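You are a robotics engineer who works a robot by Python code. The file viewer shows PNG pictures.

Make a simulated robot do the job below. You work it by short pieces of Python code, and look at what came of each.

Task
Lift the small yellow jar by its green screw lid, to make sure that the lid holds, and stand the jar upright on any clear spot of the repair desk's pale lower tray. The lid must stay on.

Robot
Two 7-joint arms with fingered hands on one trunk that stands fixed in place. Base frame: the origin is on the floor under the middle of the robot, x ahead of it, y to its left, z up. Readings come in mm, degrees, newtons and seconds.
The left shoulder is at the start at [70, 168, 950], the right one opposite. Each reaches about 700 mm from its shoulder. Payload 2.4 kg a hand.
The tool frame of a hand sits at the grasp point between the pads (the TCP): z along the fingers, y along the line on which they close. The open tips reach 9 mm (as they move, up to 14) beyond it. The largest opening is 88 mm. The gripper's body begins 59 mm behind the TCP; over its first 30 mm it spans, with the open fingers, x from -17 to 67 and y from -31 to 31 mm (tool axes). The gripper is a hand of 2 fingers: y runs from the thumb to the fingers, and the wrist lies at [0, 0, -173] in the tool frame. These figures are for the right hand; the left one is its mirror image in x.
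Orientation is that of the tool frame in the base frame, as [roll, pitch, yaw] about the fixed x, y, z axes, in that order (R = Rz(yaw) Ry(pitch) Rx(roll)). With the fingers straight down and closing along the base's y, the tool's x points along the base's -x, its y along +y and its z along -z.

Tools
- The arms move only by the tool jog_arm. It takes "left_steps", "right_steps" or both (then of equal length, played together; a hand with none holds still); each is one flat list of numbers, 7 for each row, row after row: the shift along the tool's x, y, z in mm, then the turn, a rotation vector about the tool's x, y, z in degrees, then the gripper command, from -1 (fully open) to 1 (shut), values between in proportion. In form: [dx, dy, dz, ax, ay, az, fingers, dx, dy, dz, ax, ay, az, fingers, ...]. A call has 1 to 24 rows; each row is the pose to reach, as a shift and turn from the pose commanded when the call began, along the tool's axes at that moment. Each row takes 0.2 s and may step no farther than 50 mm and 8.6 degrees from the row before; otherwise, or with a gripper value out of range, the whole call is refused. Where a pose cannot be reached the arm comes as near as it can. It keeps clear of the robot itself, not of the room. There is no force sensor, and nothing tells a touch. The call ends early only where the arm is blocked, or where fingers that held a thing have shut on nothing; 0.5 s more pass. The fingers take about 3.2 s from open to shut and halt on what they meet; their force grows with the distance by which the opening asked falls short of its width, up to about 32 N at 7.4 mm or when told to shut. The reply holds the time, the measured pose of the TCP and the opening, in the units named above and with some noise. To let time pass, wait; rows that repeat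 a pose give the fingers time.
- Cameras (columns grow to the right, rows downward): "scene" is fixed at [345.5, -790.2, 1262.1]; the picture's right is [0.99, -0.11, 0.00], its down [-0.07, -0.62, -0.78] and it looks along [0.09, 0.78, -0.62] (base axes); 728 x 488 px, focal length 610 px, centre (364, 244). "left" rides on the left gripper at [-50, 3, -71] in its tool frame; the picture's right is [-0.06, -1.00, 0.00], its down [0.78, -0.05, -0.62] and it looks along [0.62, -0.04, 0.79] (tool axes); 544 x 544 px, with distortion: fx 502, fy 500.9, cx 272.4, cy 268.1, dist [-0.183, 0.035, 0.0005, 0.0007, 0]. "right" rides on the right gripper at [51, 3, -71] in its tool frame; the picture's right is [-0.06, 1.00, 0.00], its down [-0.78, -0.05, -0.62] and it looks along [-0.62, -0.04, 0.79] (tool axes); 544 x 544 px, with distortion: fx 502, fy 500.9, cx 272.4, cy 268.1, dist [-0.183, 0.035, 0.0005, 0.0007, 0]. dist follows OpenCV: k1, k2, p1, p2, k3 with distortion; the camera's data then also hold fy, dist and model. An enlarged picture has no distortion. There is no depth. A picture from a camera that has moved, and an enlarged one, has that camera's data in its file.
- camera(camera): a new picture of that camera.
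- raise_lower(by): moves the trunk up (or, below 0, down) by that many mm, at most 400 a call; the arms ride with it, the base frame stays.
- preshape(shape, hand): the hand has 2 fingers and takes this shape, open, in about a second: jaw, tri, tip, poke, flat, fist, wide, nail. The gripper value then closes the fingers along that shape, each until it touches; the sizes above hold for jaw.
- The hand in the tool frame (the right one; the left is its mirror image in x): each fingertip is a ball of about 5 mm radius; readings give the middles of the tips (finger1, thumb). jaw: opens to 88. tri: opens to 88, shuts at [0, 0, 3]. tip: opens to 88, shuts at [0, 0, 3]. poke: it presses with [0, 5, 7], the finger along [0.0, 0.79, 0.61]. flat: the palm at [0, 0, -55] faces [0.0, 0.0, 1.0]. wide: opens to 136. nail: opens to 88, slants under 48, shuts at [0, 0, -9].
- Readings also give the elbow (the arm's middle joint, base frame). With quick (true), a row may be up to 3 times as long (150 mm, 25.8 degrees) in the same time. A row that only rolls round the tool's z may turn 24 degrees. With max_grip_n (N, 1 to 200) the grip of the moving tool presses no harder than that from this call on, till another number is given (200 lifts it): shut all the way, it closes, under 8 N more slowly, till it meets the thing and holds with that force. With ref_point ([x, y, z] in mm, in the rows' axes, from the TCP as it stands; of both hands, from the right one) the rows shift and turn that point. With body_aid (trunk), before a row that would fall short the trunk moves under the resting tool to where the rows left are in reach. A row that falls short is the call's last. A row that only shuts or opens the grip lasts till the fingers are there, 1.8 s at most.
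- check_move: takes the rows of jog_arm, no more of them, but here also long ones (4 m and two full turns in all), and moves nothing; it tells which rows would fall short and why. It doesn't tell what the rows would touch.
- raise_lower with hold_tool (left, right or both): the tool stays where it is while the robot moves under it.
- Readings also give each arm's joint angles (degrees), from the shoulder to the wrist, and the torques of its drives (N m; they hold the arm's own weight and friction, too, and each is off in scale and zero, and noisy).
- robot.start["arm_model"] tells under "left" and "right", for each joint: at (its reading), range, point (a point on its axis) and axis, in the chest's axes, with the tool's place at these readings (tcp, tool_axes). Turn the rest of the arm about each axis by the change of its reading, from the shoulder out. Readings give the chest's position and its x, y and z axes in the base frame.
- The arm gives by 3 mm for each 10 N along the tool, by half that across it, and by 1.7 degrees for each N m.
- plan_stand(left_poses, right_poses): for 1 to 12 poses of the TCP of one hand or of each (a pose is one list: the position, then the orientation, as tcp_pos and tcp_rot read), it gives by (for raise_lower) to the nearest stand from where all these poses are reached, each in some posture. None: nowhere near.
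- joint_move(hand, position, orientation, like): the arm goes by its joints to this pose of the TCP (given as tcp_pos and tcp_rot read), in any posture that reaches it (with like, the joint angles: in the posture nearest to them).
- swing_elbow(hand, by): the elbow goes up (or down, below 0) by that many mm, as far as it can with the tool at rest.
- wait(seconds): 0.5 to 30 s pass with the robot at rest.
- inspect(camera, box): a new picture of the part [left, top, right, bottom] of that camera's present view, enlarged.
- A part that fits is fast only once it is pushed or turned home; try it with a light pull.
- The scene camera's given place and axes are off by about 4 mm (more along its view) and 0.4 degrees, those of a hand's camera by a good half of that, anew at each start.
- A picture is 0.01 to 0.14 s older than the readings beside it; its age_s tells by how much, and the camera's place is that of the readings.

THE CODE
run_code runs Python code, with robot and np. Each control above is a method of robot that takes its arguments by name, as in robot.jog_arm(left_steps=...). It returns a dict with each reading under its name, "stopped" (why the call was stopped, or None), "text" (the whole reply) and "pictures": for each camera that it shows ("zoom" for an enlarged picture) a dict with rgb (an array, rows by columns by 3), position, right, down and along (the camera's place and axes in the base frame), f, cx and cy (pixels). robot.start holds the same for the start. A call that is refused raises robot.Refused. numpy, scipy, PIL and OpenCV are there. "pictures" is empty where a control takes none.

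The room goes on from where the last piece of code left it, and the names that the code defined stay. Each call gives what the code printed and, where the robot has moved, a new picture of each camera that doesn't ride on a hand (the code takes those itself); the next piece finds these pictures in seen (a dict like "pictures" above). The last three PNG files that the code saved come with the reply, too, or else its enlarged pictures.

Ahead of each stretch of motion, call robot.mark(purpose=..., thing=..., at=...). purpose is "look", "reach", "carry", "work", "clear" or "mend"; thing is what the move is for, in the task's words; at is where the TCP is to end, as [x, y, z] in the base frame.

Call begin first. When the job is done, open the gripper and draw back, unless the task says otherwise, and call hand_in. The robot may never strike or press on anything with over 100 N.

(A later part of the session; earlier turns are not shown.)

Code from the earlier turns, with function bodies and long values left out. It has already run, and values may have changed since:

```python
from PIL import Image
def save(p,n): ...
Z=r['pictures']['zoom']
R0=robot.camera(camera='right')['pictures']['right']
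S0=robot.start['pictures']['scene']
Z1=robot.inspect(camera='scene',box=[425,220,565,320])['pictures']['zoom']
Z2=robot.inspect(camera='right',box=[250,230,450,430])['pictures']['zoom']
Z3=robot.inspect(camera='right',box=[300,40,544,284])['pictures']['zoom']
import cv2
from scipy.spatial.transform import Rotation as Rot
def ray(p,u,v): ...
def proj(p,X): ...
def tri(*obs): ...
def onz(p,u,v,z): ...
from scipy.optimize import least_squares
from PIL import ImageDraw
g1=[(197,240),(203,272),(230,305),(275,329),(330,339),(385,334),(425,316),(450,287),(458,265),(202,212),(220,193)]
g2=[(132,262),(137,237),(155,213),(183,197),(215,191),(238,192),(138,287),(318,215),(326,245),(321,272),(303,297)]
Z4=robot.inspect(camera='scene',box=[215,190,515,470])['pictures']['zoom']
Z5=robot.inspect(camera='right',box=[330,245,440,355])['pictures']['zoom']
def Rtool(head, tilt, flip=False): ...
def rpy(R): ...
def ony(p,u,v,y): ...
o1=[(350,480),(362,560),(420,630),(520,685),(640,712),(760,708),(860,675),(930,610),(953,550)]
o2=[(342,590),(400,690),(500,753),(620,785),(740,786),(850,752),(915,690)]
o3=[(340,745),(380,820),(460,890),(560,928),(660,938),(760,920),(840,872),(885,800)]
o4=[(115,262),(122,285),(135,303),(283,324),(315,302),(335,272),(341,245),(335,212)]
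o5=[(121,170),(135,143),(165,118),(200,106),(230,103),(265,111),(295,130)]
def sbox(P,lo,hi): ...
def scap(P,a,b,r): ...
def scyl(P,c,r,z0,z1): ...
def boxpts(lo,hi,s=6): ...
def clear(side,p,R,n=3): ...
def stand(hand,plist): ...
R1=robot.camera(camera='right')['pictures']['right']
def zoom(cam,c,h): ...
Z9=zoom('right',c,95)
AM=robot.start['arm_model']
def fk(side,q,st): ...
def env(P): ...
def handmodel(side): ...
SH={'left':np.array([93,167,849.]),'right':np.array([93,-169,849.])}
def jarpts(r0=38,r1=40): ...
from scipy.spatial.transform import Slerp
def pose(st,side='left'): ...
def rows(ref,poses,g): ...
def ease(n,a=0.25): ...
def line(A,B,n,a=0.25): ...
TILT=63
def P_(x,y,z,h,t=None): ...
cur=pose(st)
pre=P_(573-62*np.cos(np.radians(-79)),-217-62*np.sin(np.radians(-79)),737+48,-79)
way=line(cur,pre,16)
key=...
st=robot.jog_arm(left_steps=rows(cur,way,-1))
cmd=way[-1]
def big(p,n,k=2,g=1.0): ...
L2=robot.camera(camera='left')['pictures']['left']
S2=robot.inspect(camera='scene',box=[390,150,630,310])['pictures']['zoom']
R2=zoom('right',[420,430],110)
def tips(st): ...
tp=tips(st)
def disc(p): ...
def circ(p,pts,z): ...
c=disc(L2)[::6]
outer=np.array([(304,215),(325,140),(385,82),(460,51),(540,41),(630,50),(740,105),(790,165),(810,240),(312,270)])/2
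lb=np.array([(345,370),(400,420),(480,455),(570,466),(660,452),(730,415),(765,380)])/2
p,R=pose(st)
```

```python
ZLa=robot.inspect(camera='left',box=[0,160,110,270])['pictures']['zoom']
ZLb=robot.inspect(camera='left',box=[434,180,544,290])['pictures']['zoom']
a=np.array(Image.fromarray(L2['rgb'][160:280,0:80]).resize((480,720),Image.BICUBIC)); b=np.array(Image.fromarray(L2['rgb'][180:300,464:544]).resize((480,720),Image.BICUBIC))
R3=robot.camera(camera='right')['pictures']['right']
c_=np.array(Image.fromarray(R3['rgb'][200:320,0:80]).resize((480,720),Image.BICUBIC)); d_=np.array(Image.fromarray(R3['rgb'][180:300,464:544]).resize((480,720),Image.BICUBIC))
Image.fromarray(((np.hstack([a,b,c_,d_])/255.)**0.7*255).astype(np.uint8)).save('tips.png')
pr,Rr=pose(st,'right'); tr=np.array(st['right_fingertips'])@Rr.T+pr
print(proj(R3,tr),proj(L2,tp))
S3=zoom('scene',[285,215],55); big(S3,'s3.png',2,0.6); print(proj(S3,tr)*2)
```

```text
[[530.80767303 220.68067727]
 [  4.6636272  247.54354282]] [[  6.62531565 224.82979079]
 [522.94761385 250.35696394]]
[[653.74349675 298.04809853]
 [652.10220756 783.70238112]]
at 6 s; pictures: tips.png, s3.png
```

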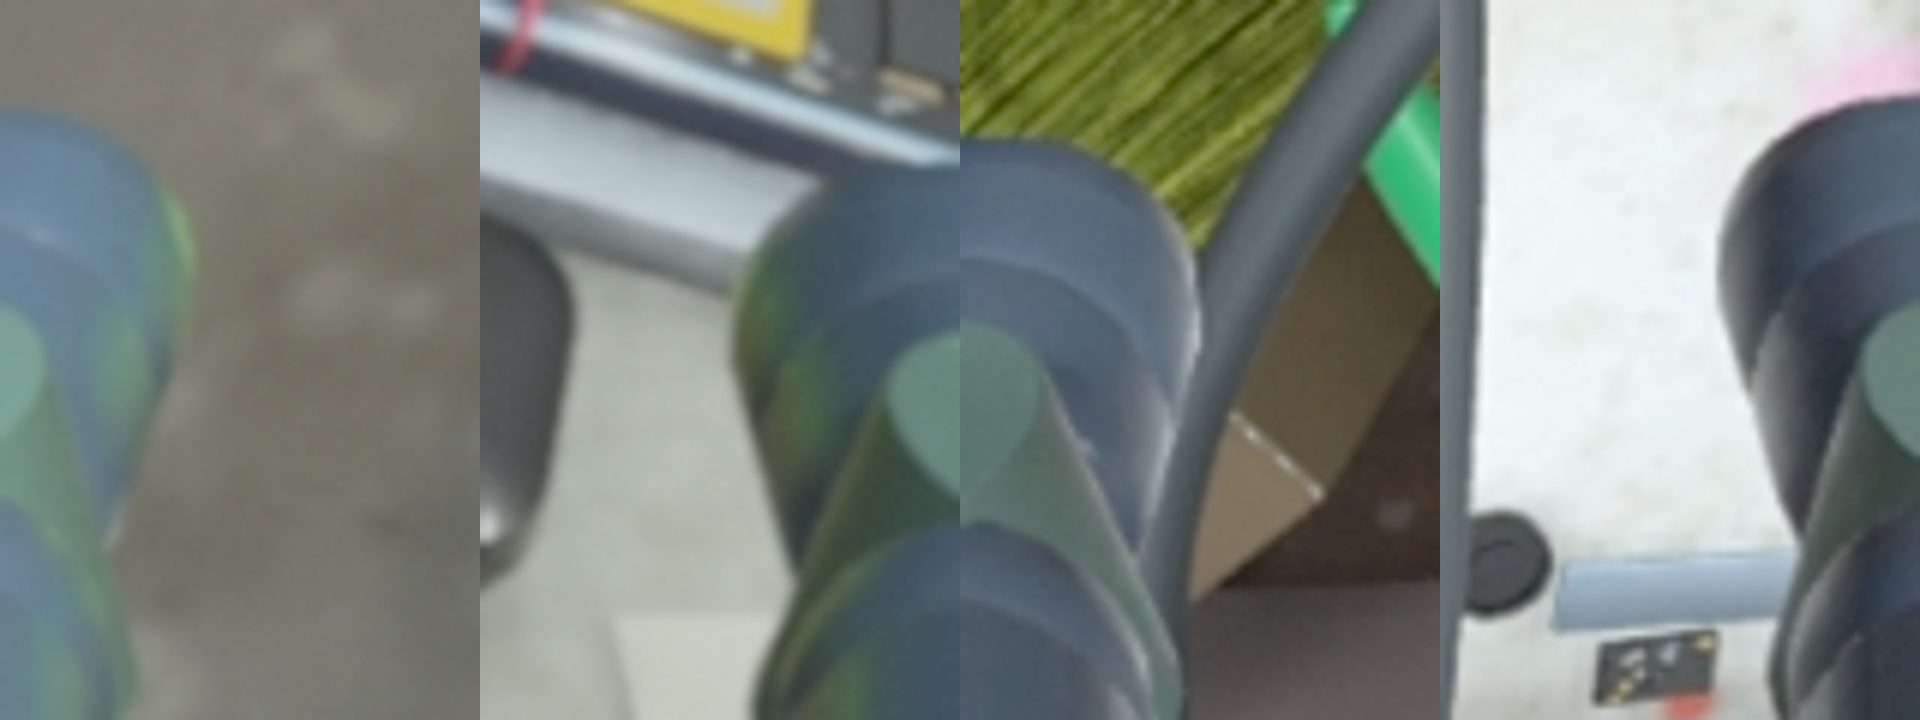

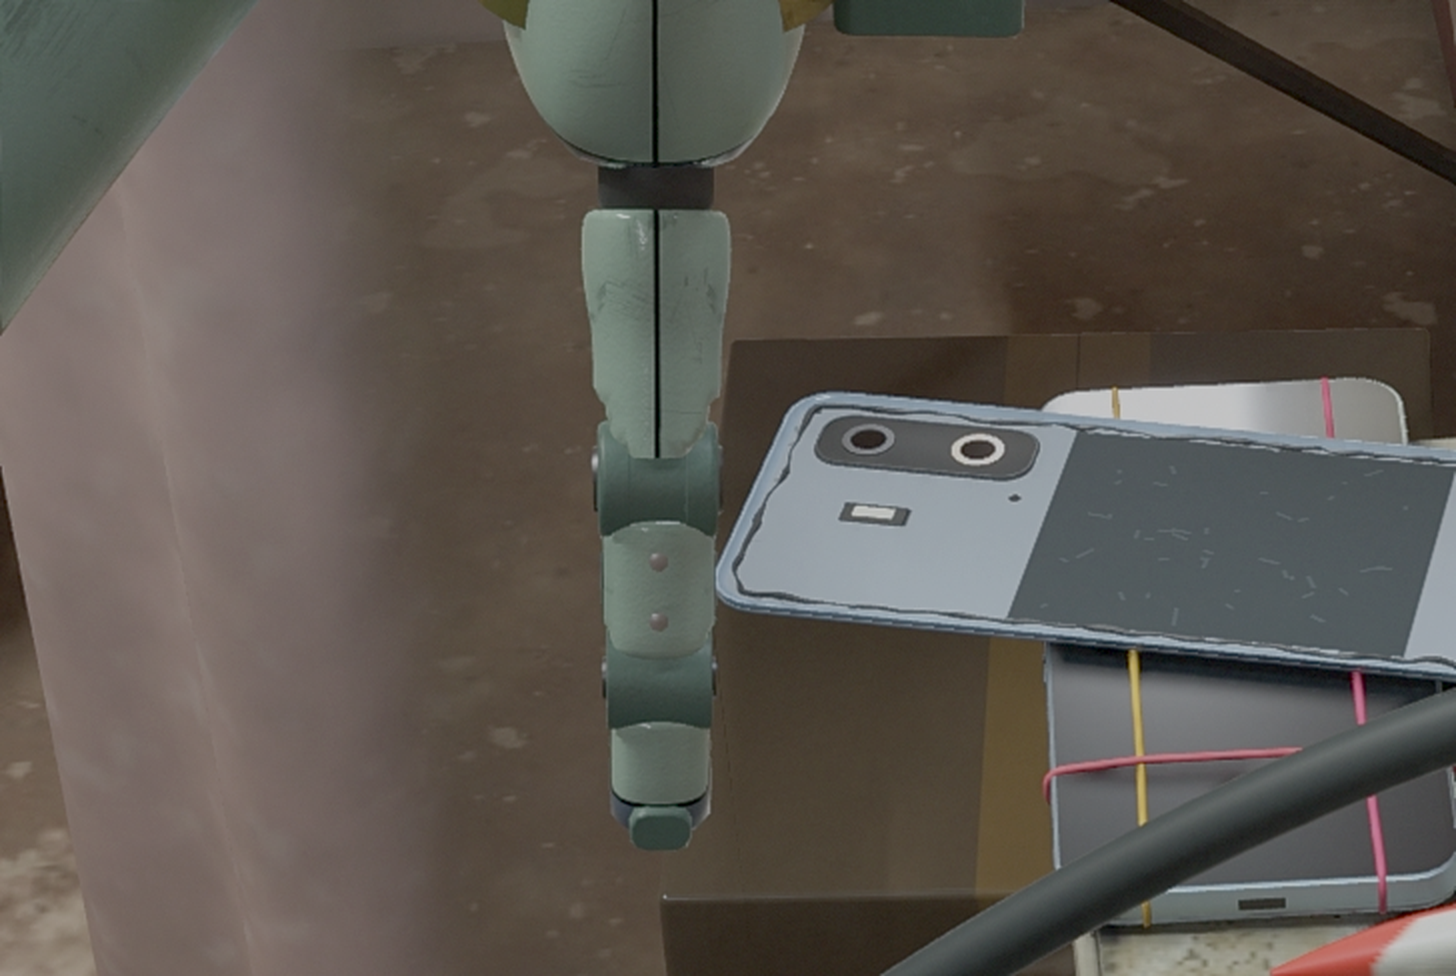

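```python
views={'S':[S0,Z,Z1,Z4,S2,S3],'Ra':[R0,Z2,Z3,Z5],'Rb':[R1,Z9],'Rc':[R2],'Rd':[R3],'L':[L2]}
vk={id(p):k for k,l in views.items() for p in l}
def adj(p,e):
    M=np.stack([p['right'],p['down'],p['along']],1); q=dict(p); q['position']=np.array(p['position'])+M@e[:3]
    M2=M@Rot.from_rotvec(e[3:6],degrees=True).as_matrix(); q['right'],q['down'],q['along']=M2.T; return q
def camray(p,u,v):
    o,d=ray(p,u,v); M=np.stack([p['right'],p['down'],p['along']],1); return (vk[id(p)],o,M,np.linalg.solve(M,d))
pts={'bottle':[(L2,290,272.5),(Z5,292,297),(Z9,271,282)],
'pcb1':[(L2,363/2,766/2),(Z5,440,314),(Z9,365,279),(R2,692/2,481/2)],
'pcbw':[(L2,307/2,798/2),(Z5,471,348),(Z9,387,303),(R2,730/2,521/2)],
'pcbw2':[(L2,258/2,833/2),(Z5,499,364),(Z9,407,314),(R2,763/2,538/2)],
'red':[(L2,891/2,779/2),(Z3,139,300),(Z,230,314),(R1,396,239)],
'ring':[(L2,781/2,773/2),(Z3,142,347),(Z,270,310),(R1,397.5,267.5)],
'cap':[(L2,351,518),(Z3,267,357),(S2,157/2,840/2)],
'logo':[(L2,907/2,303/2),(R0,466/2,381/2),(R1,444/2,542/2),(Z4,471,347)],
'roll':[(Z,426,338),(Z2,9,179),(R1,246,412.5)],
'wall':[(Z1,243,155),(Z2,164,319),(R1,325,506),(R2,39,424)],
'wallb':[(Z1,233,226),(Z2,155,267),(R1,320.5,474)],
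'stop':[(Z5,89,211),(Z9,136,273),(Z1,36,162),(R2,306/2,469/2)]}
names=list(pts); X0=np.array([tri(*pts[n])[0] for n in names])
obs=[(i,camray(*o)) for i,n in enumerate(names) for o in pts[n]]
known=[(tp[1],camray(S2,275/2,456/2)),(tp[0],camray(S2,688/2,376/2)),(tp[1],camray(R2,706/2,587/2)),(tr[1],camray(S3,661/2,795/2))]
sil=[(tp[0],camray(L2,u/6,160+v/6)) for u,v in ((20,108),(100,132),(165,190),(195,270))]+[(tp[1],camray(L2,464+(u-480)/6,180+v/6)) for u,v in ((733,335),(760,245),(830,183),(920,165))]+[(tr[1],camray(R3,(u-960)/6,200+v/6)) for u,v in ((1010,138),(1100,160),(1170,222),(1202,310))]+[(tr[0],camray(R3,464+(u-1440)/6,180+v/6)) for u,v in ((1718,265),(1745,180),(1810,118),(1900,95))]
circs=[(0,camray(L2,*q)) for q in disc(L2)[::30]]+[(0,camray(Z1,*q)) for q in g1]+[(0,camray(Z2,*q)) for q in g2]
circs+=[(1,camray(L2,*q)) for q in outer]+[(1,camray(Z2,*q)) for q in o4]+[(1,camray(Z1,u/2,v/2)) for u,v in o1]
circs+=[(2,camray(L2,*q)) for q in lb]+[(2,camray(Z1,u/2,v/2)) for u,v in o2]+[(2,camray(R2,u/2,v/2)) for u,v in ((20,440),(100,397),(210,379),(300,391),(380,425))]
circs+=[(3,camray(Z1,u/2,v/2)) for u,v in o3]+[(3,camray(Z2,*q)) for q in o5]
def getray(x,c,own=False):
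    k,o,M,d=c; e=x[{'S':0,'R':6,'L':12}[k[0]]:][:6]
    o=o+M@e[:3]
    if k!='S' and not own: o=o+x[18+3*['Ra','Rb','Rc','Rd','L'].index(k):][:3]
    d=M@(d+np.cross(np.radians(e[3:]),d)); return o,d/np.linalg.norm(d)
def res(x):
    r=list(x[:18]/np.array([4,4,6,.4,.4,.4]+[2.3,2.3,3,.25,.25,.25]*2))+list(x[18:33]/0.5)
    cx,cy,zt,rd,ro,zb,zj,rj,rb=x[33:42]; X=x[42:].reshape(-1,3); r.append((rb-5.4)/0.2)
    for i,c in obs: o,d=getray(x,c); r+=list(np.cross(X[i]-o,d)/0.6)
    for P,c in known: o,d=getray(x,c); r+=list(np.cross(P-o,d)/0.7)
    for P,c in sil: o,d=getray(x,c); r.append((np.linalg.norm(np.cross(P-o,d))-rb)/0.5)
    for j,c in circs:
        o,d=getray(x,c); z,rr=((zt,rd),(zt-1,ro),(zb,ro),(zj,rj))[j]; P=o+d*(z-o[2])/d[2]; r.append((np.hypot(P[0]-cx,P[1]-cy)-rr)/0.9)
    return np.array(r)
s=least_squares(res,np.r_[np.zeros(33),572,-219,744,34,40,728,699,37,5.4,X0.ravel()],loss='soft_l1'); BA=s.x
print(s.fun.std(),BA[:18].reshape(3,6).round(2),BA[18:33].round(1));print('cx,cy,zt,rd,ro,zb,zj,rj,rb',BA[33:42].round(1))
print(np.sqrt(np.diag(np.linalg.inv(s.jac.T@s.jac)))[33:42].round(2))
for n,X in zip(names,BA[42:].reshape(-1,3)): print(n,X.round(1))
ES,ER,EL=BA[:6],BA[6:12],BA[12:18]
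La=adj(L2,EL)
print('belly',circ(La,np.array([(494,625),(510,670),(565,695),(620,672),(639,620),(625,575)])/2,710))
print('slab',[onz(La,u/2,v/2,727) for u,v in ((215,452),(495,468),(516,510),(193,495))])
print('far wall bottom corner',[onz(La,745/2,92/2,z) for z in (778,781,784)])
```

```text
0.4250454364279359 [[-0.14 -1.27 -2.75 -0.   -0.    0.11]
 [-1.11 -0.63  0.21  0.09 -0.17 -0.04]
 [-0.79  2.64  2.94  0.   -0.02 -0.11]] [-0.1 -0.5 -0.1  0.1  0.3  0.1 -0.1  0.2  0.   0.  -0.1 -0.1  0.   0.1
 -0.1]
cx,cy,zt,rd,ro,zb,zj,rj,rb [ 570.7 -220.4  745.7   33.9   39.7  732.   702.1   36.6    5.4]
[0.36 0.4  0.5  0.19 0.22 0.63 1.05 0.61 0.18]
bottle [ 555.9 -169.3  734.2]
pcb1 [ 578.9 -135.   716.6]
pcbw [ 585.  -128.7  720.2]
pcbw2 [ 590.1 -122.2  720.2]
red [ 468.1 -177.5  622.4]
ring [ 495.7 -173.9  620. ]
cap [ 504.6 -109.5  622.2]
logo [ 479.6 -313.4  638.4]
roll [ 554.2 -297.5  715.6]
wall [ 535.9 -246.1  803.4]
wallb [ 535.4 -247.6  781.8]
stop [ 491.9 -216.   780.6]
belly (array([ 555.4, -166.9,   12. ]), np.float64(0.38))
slab [array([ 613.6, -174.2,  727. ]), array([ 571.2, -182.1,  727. ]), array([ 566.4, -175.9,  727. ]), array([ 614.2, -166.4,  727. ])]
far wall bottom corner [array([ 548.4, -214.4,  778. ]), array([ 548.6, -210.7,  781. ]), array([ 548.8, -206.9,  784. ])]
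at 6 s; pictures: none, as the robot has not moved
```

```python
env0=env
def env(P): return env0(P-np.array([-2.6,-2.2,1.2]))
J=np.array([570.7,-220.4,737.8])
cur=pose(st)
for h in (-79,-83,-86,-90):
    key=[P_(*J,h),P_(*(J+[0,-1,7]),h),P_(*(J+[-14,-5,7]),h-4),P_(*(J+[-33,-4,7]),h-10)]
    print(h,robot.check_move(left_steps=rows(cur,key,-1))['text'])
    for p,R in key: print('   ',p.round(),clear('left',p,R))
m=AM['left']
for e in (2,10,20,30,40,50,66):
    q=list(st['left_joint angles']);q[3]=e;_,_,pp=fk('left',q,st);print(e,np.linalg.norm(pp[5]-pp[1]).round(1))
```

```text
-79 every row is in reach
left fingertips at the last pose, as now bent (base frame): [[587.0, -223.0, 745.0], [488.0, -225.0, 745.0]]
    [ 570. -218.  739.] [(14.1, 'fing', 'slab'), (14.8, 'box', 'tin'), (16.2, 'body', 'bottle')]
    [ 570. -219.  746.] [(14.5, 'fing', 'cradle'), (20.9, 'fing', 'slab'), (21.4, 'box', 'tin')]
    [ 556. -223.  746.] [(12.1, 'fing', 'cradle'), (22.0, 'box', 'bottle'), (22.7, 'body', 'bottle')]
    [ 538. -222.  746.] [(12.9, 'fing', 'cradle'), (22.8, 'body', 'bottle'), (22.9, 'cam', 'wand')]
-83 every row is in reach
left fingertips at the last pose, as now bent (base frame): [[587.0, -226.0, 745.0], [488.0, -221.0, 745.0]]
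    [ 570. -218.  739.] [(13.4, 'box', 'tin'), (15.5, 'fing', 'slab'), (16.5, 'body', 'bottle')]
    [ 570. -219.  746.] [(16.4, 'fing', 'cradle'), (20.4, 'box', 'tin'), (22.2, 'fing', 'slab')]
    [ 557. -223.  746.] [(14.0, 'fing', 'cradle'), (21.7, 'box', 'bottle'), (22.7, 'body', 'bottle')]
    [ 538. -222.  746.] [(14.3, 'fing', 'cradle'), (21.7, 'box', 'bottle'), (22.7, 'body', 'bottle')]
-86 every row is in reach
left fingertips at the last pose, as now bent (base frame): [[587.0, -229.0, 745.0], [489.0, -219.0, 745.0]]
    [ 571. -218.  739.] [(13.0, 'box', 'tin'), (16.4, 'fing', 'slab'), (16.6, 'body', 'bottle')]
    [ 571. -219.  746.] [(17.9, 'fing', 'cradle'), (20.0, 'box', 'tin'), (23.1, 'body', 'bottle')]
    [ 557. -223.  746.] [(15.4, 'fing', 'cradle'), (21.9, 'box', 'bottle'), (22.6, 'box', 'tin')]
    [ 538. -222.  746.] [(15.5, 'fing', 'cradle'), (21.1, 'box', 'bottle'), (22.6, 'body', 'bottle')]
-90 left hand would fall short: row 1, 2, 3, 4 (row 1: joint 2 at its end (1 is at the shoulder); short by 6.0 mm and 1.0 degrees; the last pose is in reach with the trunk moved by -50.0 mm; with body_aid the robot looks for a place from which the rows are in reach)
left fingertips at the last pose, as now bent (base frame): [[587.0, -232.0, 745.0], [489.0, -215.0, 745.0]]
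    [ 571. -218.  739.] [(12.9, 'box', 'tin'), (16.8, 'body', 'bottle'), (17.7, 'fing', 'slab')]
    [ 571. -219.  746.] [(19.6, 'fing', 'cradle'), (19.9, 'box', 'tin'), (23.2, 'body', 'bottle')]
    [ 557. -223.  746.] [(17.2, 'fing', 'cradle'), (21.7, 'box', 'bottle'), (21.8, 'box', 'tin')]
    [ 538. -222.  746.] [(17.0, 'fing', 'cradle'), (20.8, 'box', 'bottle'), (21.1, 'box', 'slab')]
2 520.9
10 522.8
20 521.6
30 516.5
40 507.5
50 494.6
66 466.2
at 6 s; pictures: scene
```

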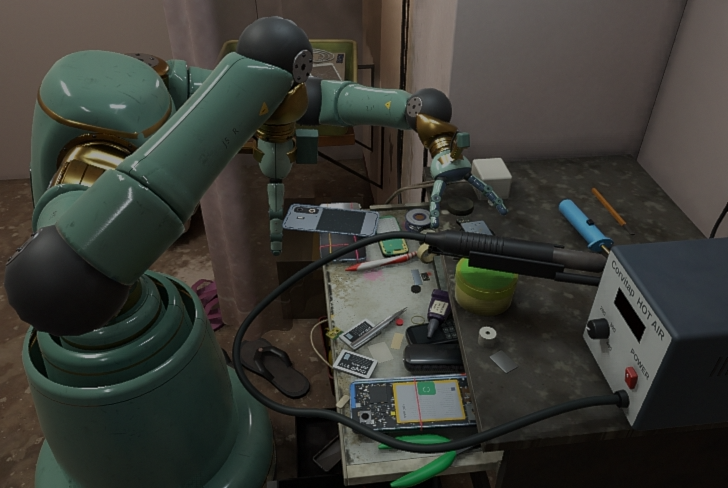

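```python
H=-81
gp=P_(*J,H); gp=(gp[0]+0.4*gp[1][:,1],gp[1])
way=line(cur,gp,9,0.35)
print([clear('left',p,R,1) for p,R in way])
robot.mark(purpose='reach',thing='green screw lid of the small yellow jar',at=[float(v) for v in gp[0]])
st=robot.jog_arm(left_steps=rows(cur,way,-1)); print(st['text']); print(gp[0],rpy(gp[1]),tips(st).round(1),tips(st).mean(0))
L3=robot.camera(camera='left')['pictures']['left']; big(L3,'l3.png')
S4=robot.inspect(camera='scene',box=[400,190,590,317])['pictures']['zoom']; big(S4,'s4.png',2,0.6)
R4=zoom('right',[390,430],100); big(R4,'r4.png')
print(circ(adj(L3,EL),disc(L3)[::6],745.7))
```

```text
[[(34.3, 'fing', 'cradle')], [(29.7, 'fing', 'cradle')], [(22.9, 'fing', 'cradle')], [(17.9, 'fing', 'cradle')], [(17.9, 'fing', 'cradle')], [(18.5, 'fing', 'slab')], [(16.2, 'fing', 'slab')], [(14.7, 'box', 'tin')], [(13.8, 'box', 'tin')]]
time: 8.3
left_tcp_pos: [570.6, -218.2, 740.0]
left_tcp_rot: [179.9, 63.0, 98.9]
left_gripper_width: 87.8
left_shape: jaw
left_fingertips: [[0.2, 48.9, 3.0], [-0.4, -49.7, 2.8]]
left_joint angles: [94.3, -10.1, -64.2, 40.1, -76.0, 48.6, -140.5]
left_joint torques: [10.64, -1.28, 3.75, 1.62, 0.08, -0.15, 0.03]
left_elbow: [349.3, 96.4, 803.4]
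right_tcp_pos: [312.7, -261.4, 883.4]
right_tcp_rot: [-179.8, -4.7, -180.0]
right_gripper_width: 88.1
right_shape: jaw
right_fingertips: [[0.0, 48.6, 3.1], [0.4, -50.4, 2.8]]
right_joint angles: [169.9, 69.4, -114.5, 115.4, 128.3, -115.5, -40.2]
right_joint torques: [3.72, -5.6, 2.43, -1.67, 0.01, -0.07, -0.03]
right_elbow: [156.7, -409.2, 949.7]
left joints allow a turn about the tool's z of: [30.0, -330.0]
trunk travel left (down, up): [-83.0, 767.0]
chest position: [78.3, -2.3, 853.9]
chest axes: [[0.9548, 0.0005, -0.2972], [0.0, 1.0, 0.0018], [0.2972, -0.0017, 0.9548]]
[ 570.67692295 -217.69731595  739.1619715 ] [180.  63.  99.] [[ 619.3 -213.1  738.5]
 [ 521.9 -228.6  739. ]] [ 570.61669559 -220.85937229  738.77221326]
(array([ 571.1, -219. ,   33.7]), np.float64(0.14))
at 8 s; pictures: scene, l3.png, s4.png, r4.png
```

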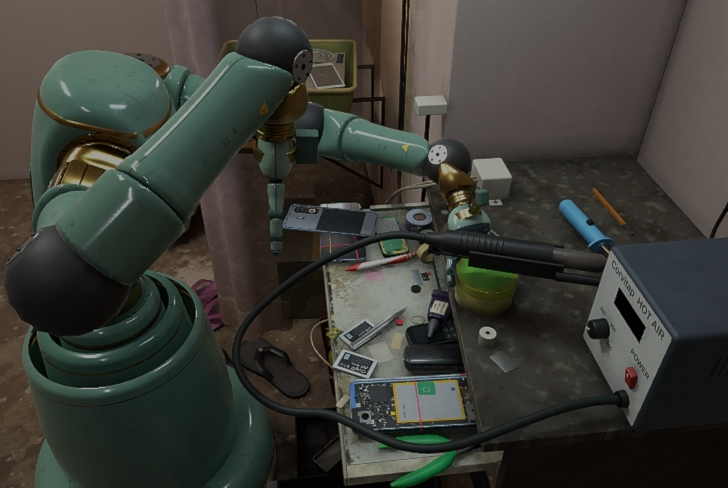

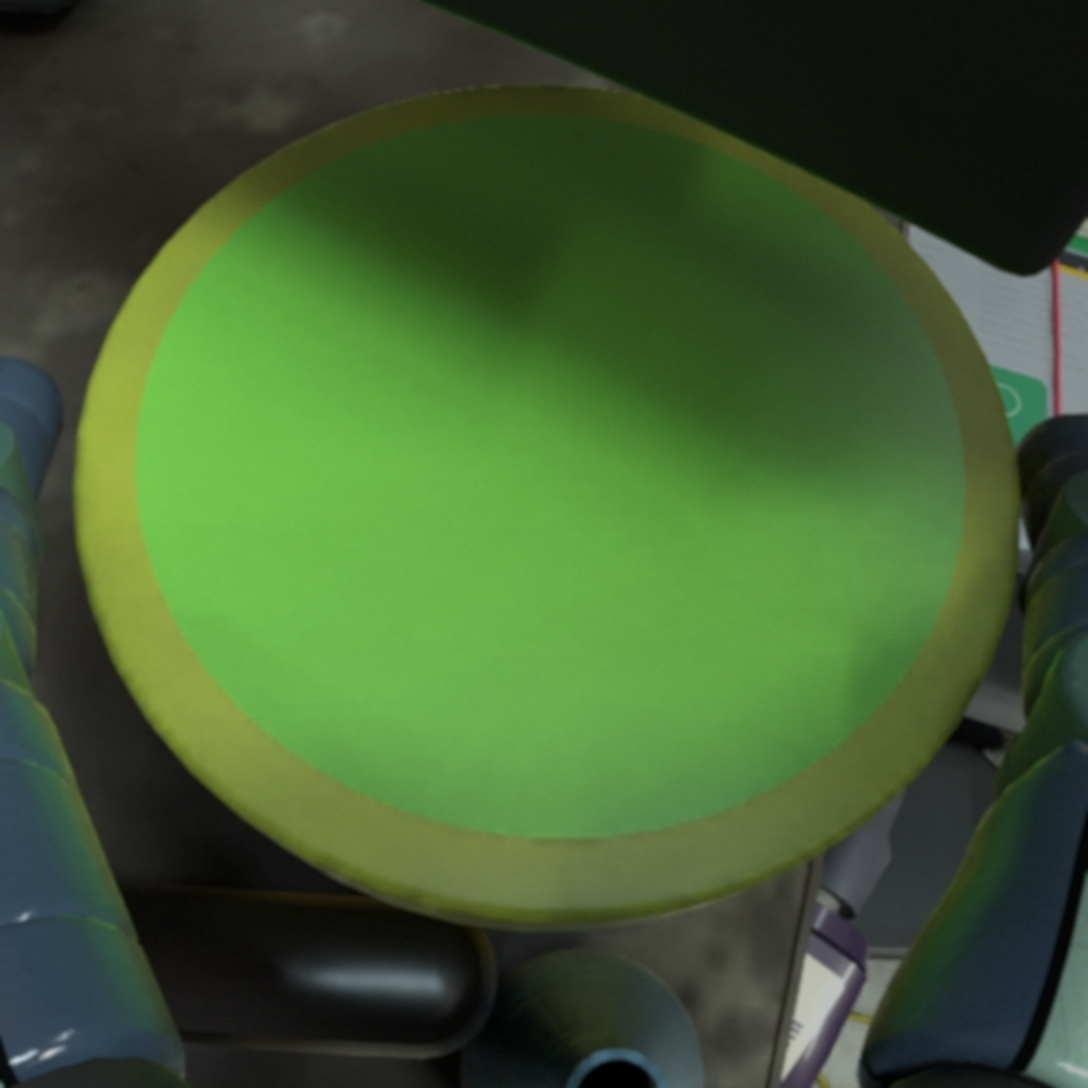

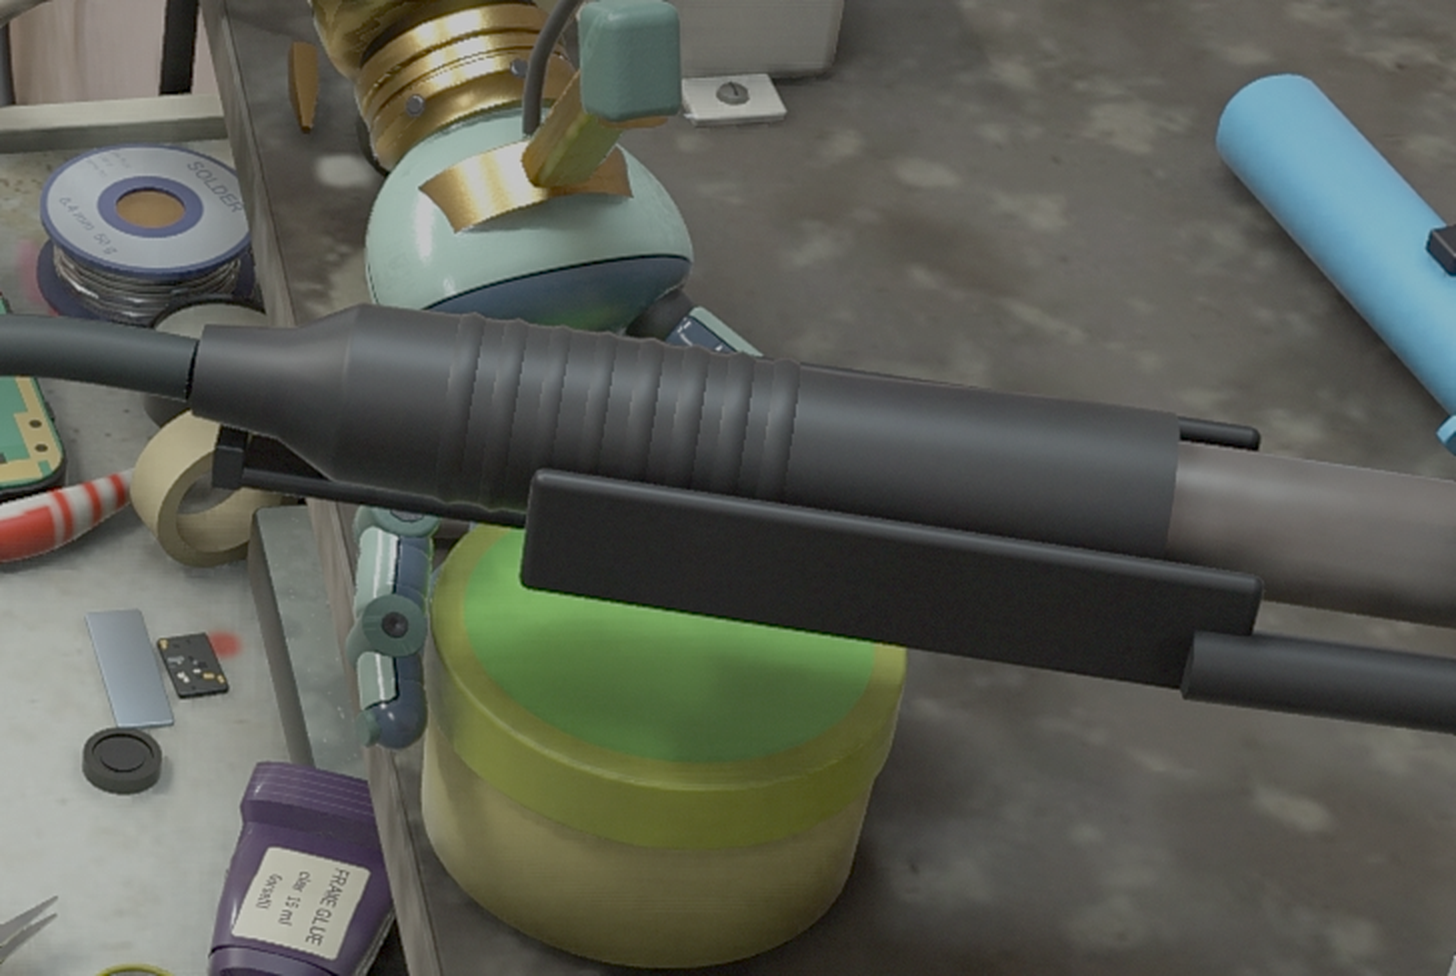

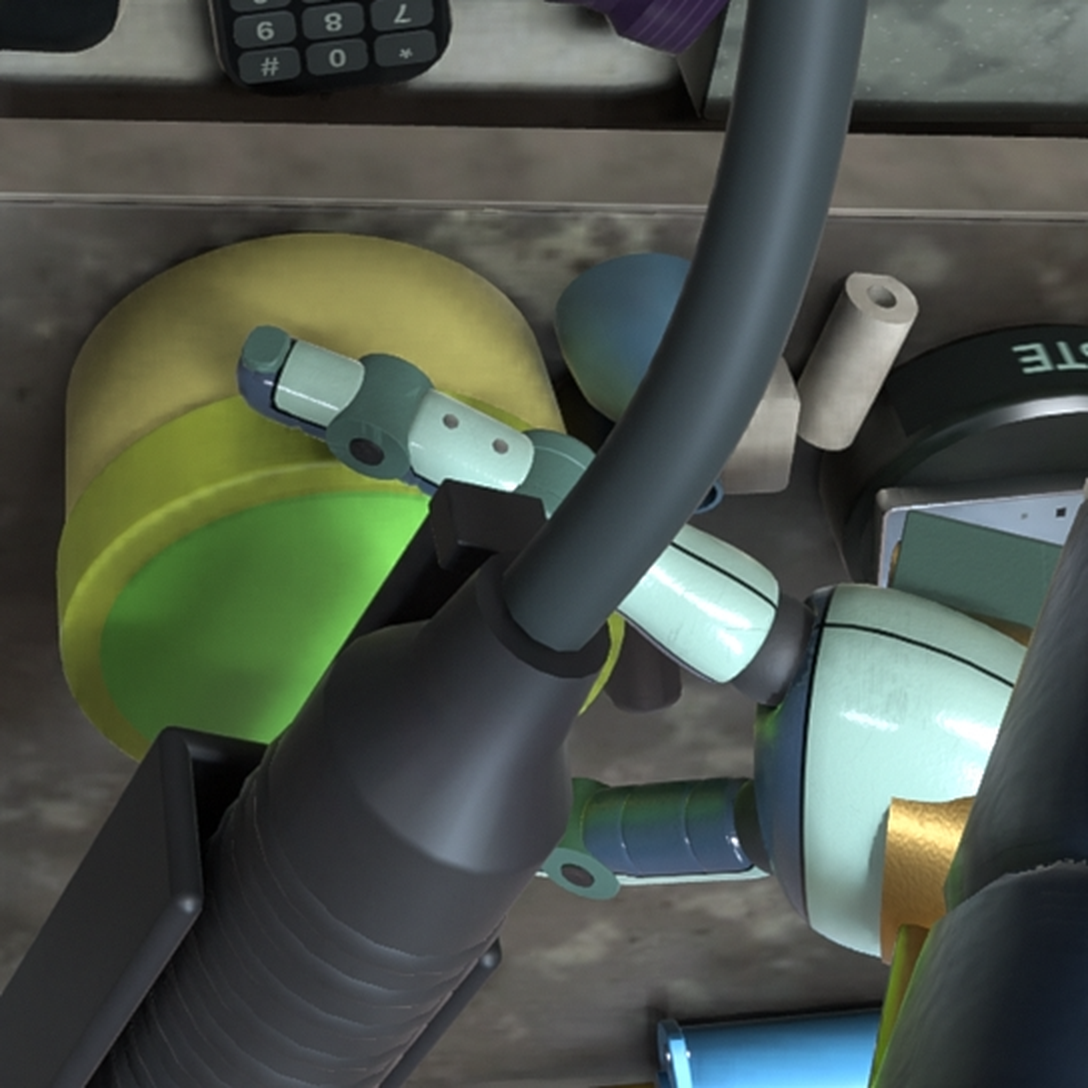

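```python
cur=pose(st)
g2p=(cur[0]+[0.3,0,-3],cur[1])
st=robot.jog_arm(left_steps=rows(cur,[g2p,g2p],[-1,1]),max_grip_n=20); print(st['text']); print(tips(st).round(1))
L4=robot.camera(camera='left')['pictures']['left']; big(L4,'l4.png')
S5=robot.inspect(camera='scene',box=[400,200,590,327])['pictures']['zoom']; big(S5,'s5.png',2,0.6)
R5=zoom('right',[370,430],100); big(R5,'r5.png')
print(circ(adj(L4,EL),disc(L4)[::6],745.7))
```

```text
time: 10.7
left_tcp_pos: [571.8, -216.3, 736.3]
left_tcp_rot: [179.8, 63.1, 98.8]
left_gripper_width: 71.4
left_shape: jaw
left_fingertips: [[0.1, 41.1, 4.5], [0.1, -42.1, 3.2]]
left_joint angles: [93.8, -9.9, -64.2, 40.4, -76.1, 48.4, -140.8]
left_joint torques: [10.16, -0.53, 3.55, 2.04, 0.02, -0.06, 0.12]
left_elbow: [352.0, 97.3, 800.3]
right_tcp_pos: [312.7, -261.4, 883.4]
right_tcp_rot: [-179.8, -4.7, -180.0]
right_gripper_width: 88.1
right_shape: jaw
right_fingertips: [[0.0, 48.6, 3.1], [0.4, -50.4, 2.8]]
right_joint angles: [169.9, 69.4, -114.5, 115.4, 128.3, -115.5, -40.2]
right_joint torques: [3.79, -5.48, 2.38, -1.66, 0.03, -0.05, -0.03]
right_elbow: [156.7, -409.2, 949.7]
left joints allow a turn about the tool's z of: [30.0, -330.0]
trunk travel left (down, up): [-83.0, 767.0]
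chest position: [78.2, -2.3, 853.9]
chest axes: [[0.9548, 0.0005, -0.2971], [0.0, 1.0, 0.0017], [0.2971, -0.0016, 0.9548]]
[[ 613.  -213.8  734.2]
 [ 530.7 -225.6  734.7]]
(array([ 572.6, -218.9,   33.8]), np.float64(0.21))
at 11 s; pictures: scene, l4.png, s5.png, r5.png
```

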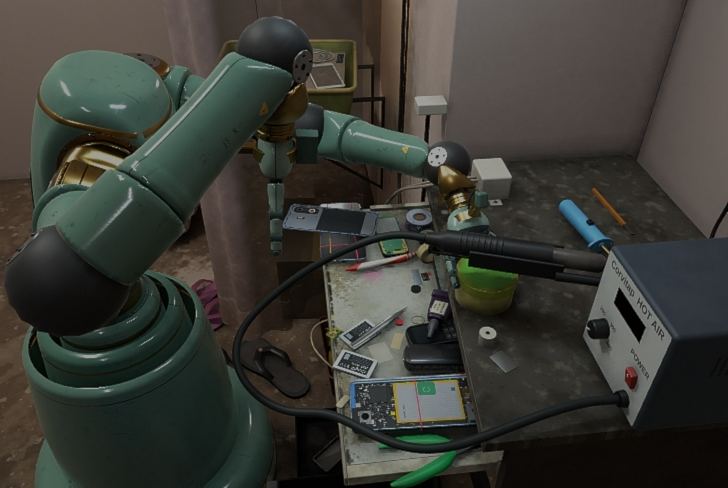

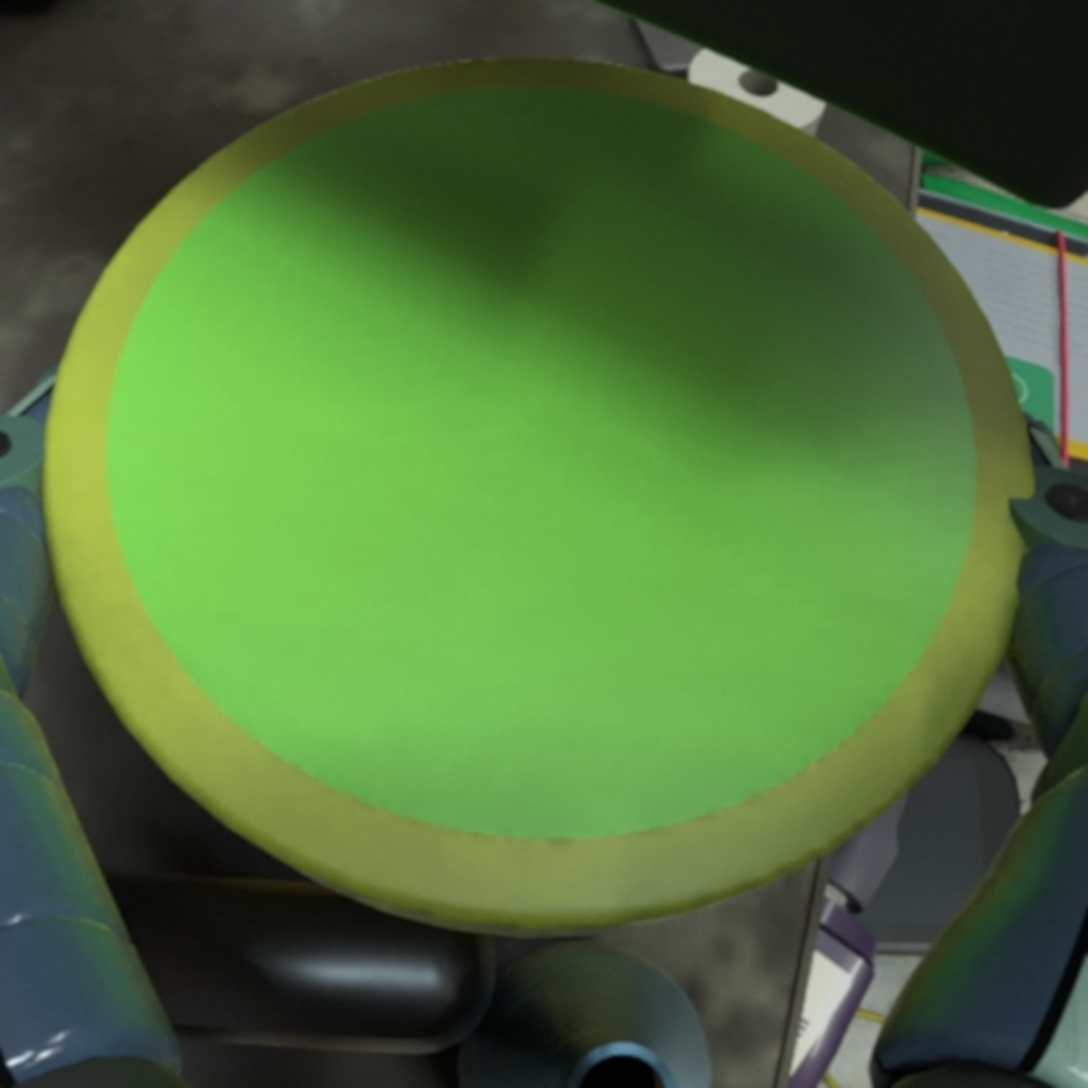

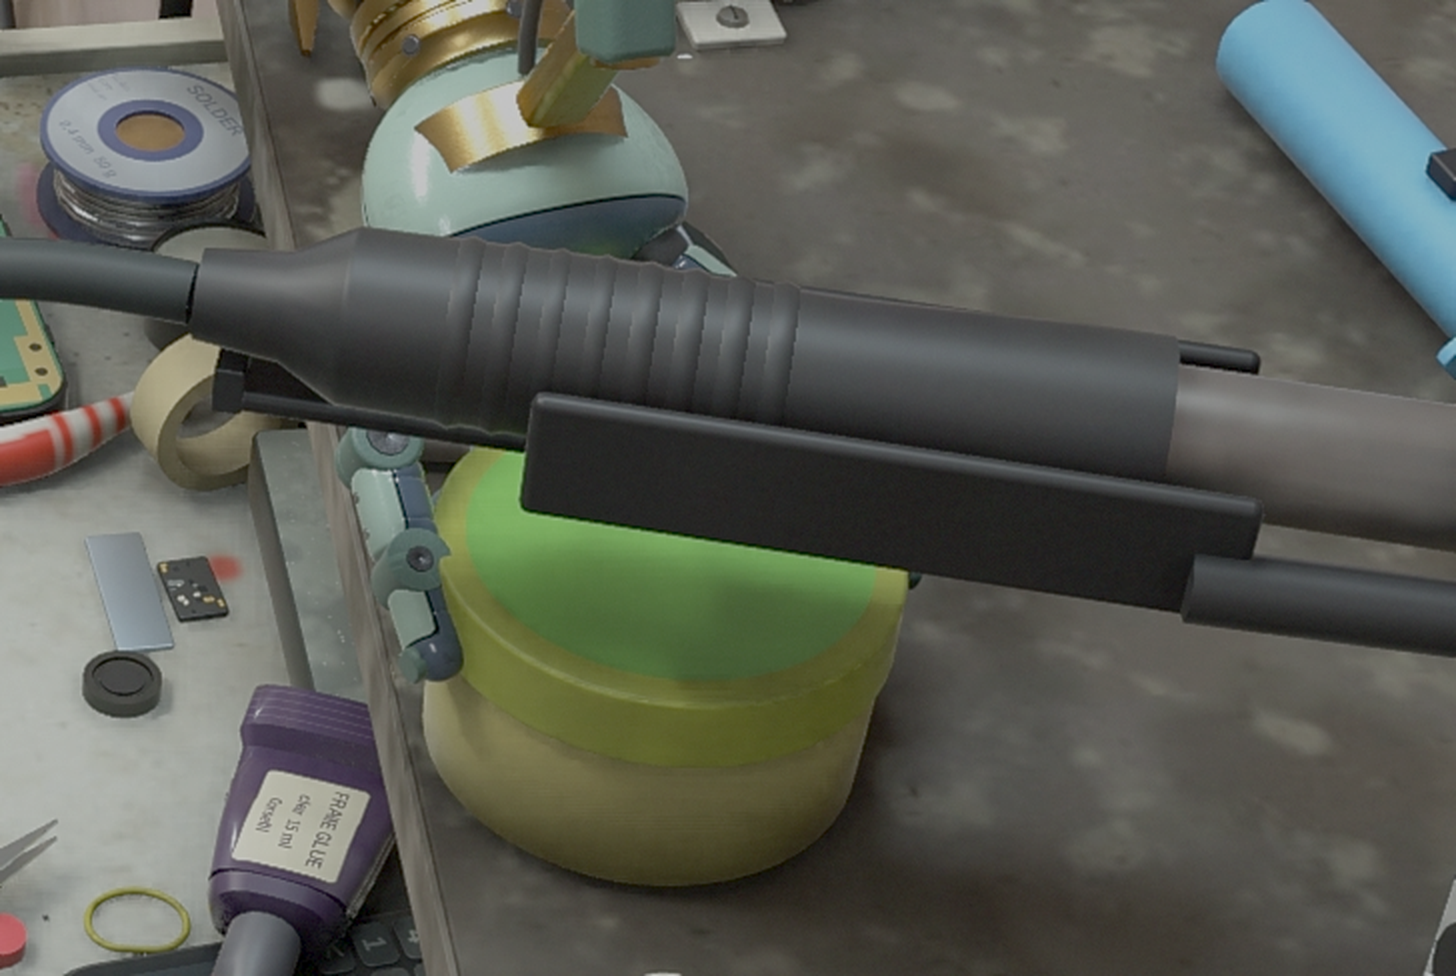

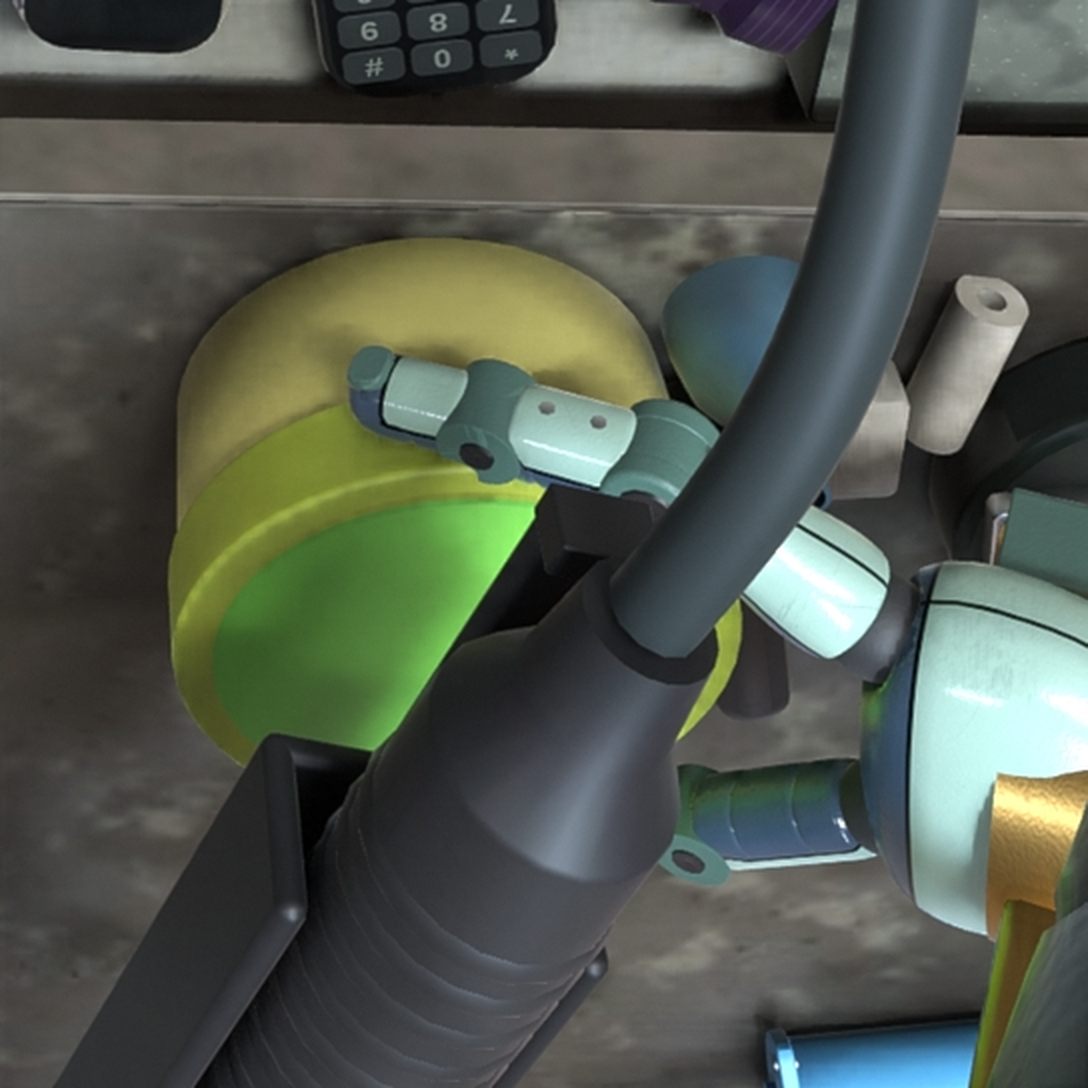

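```python
tp=tips(st)
S6=zoom('scene',proj(S0,tp[1])[0]+[15,0],36); R6=zoom('right',proj(R3,tp[1])[0],42)
def overlay(p,e,n,cen,g=0.7,k=2,dz=0):
    q=adj(p,e); im=Image.fromarray((np.clip((p['rgb']/255.)**g,0,1)*255).astype(np.uint8)); im=im.resize((im.width*k,im.height*k),Image.LANCZOS); d=ImageDraw.Draw(im)
    a=np.radians(np.arange(0,360,4))
    for r,z,c in ((39.7,744.7,'red'),(39.7,732,'blue'),(36.6,702,'white')):
        for u,v in proj(q,np.c_[cen[0]+r*np.cos(a),cen[1]+r*np.sin(a),np.full(len(a),z+dz)])*k: d.ellipse([u-1,v-1,u+1,v+1],fill=c)
    for u,v in proj(q,tips(st))*k: d.ellipse([u-3,v-3,u+3,v+3],fill='magenta')
    im.save(n)
overlay(S6,ES,'s6.png',(571.8,-219.5),0.55); overlay(R6,ER,'r6.png',(571.8,-219.5))
```

```text
at 11 s; pictures: s6.png, r6.png
```

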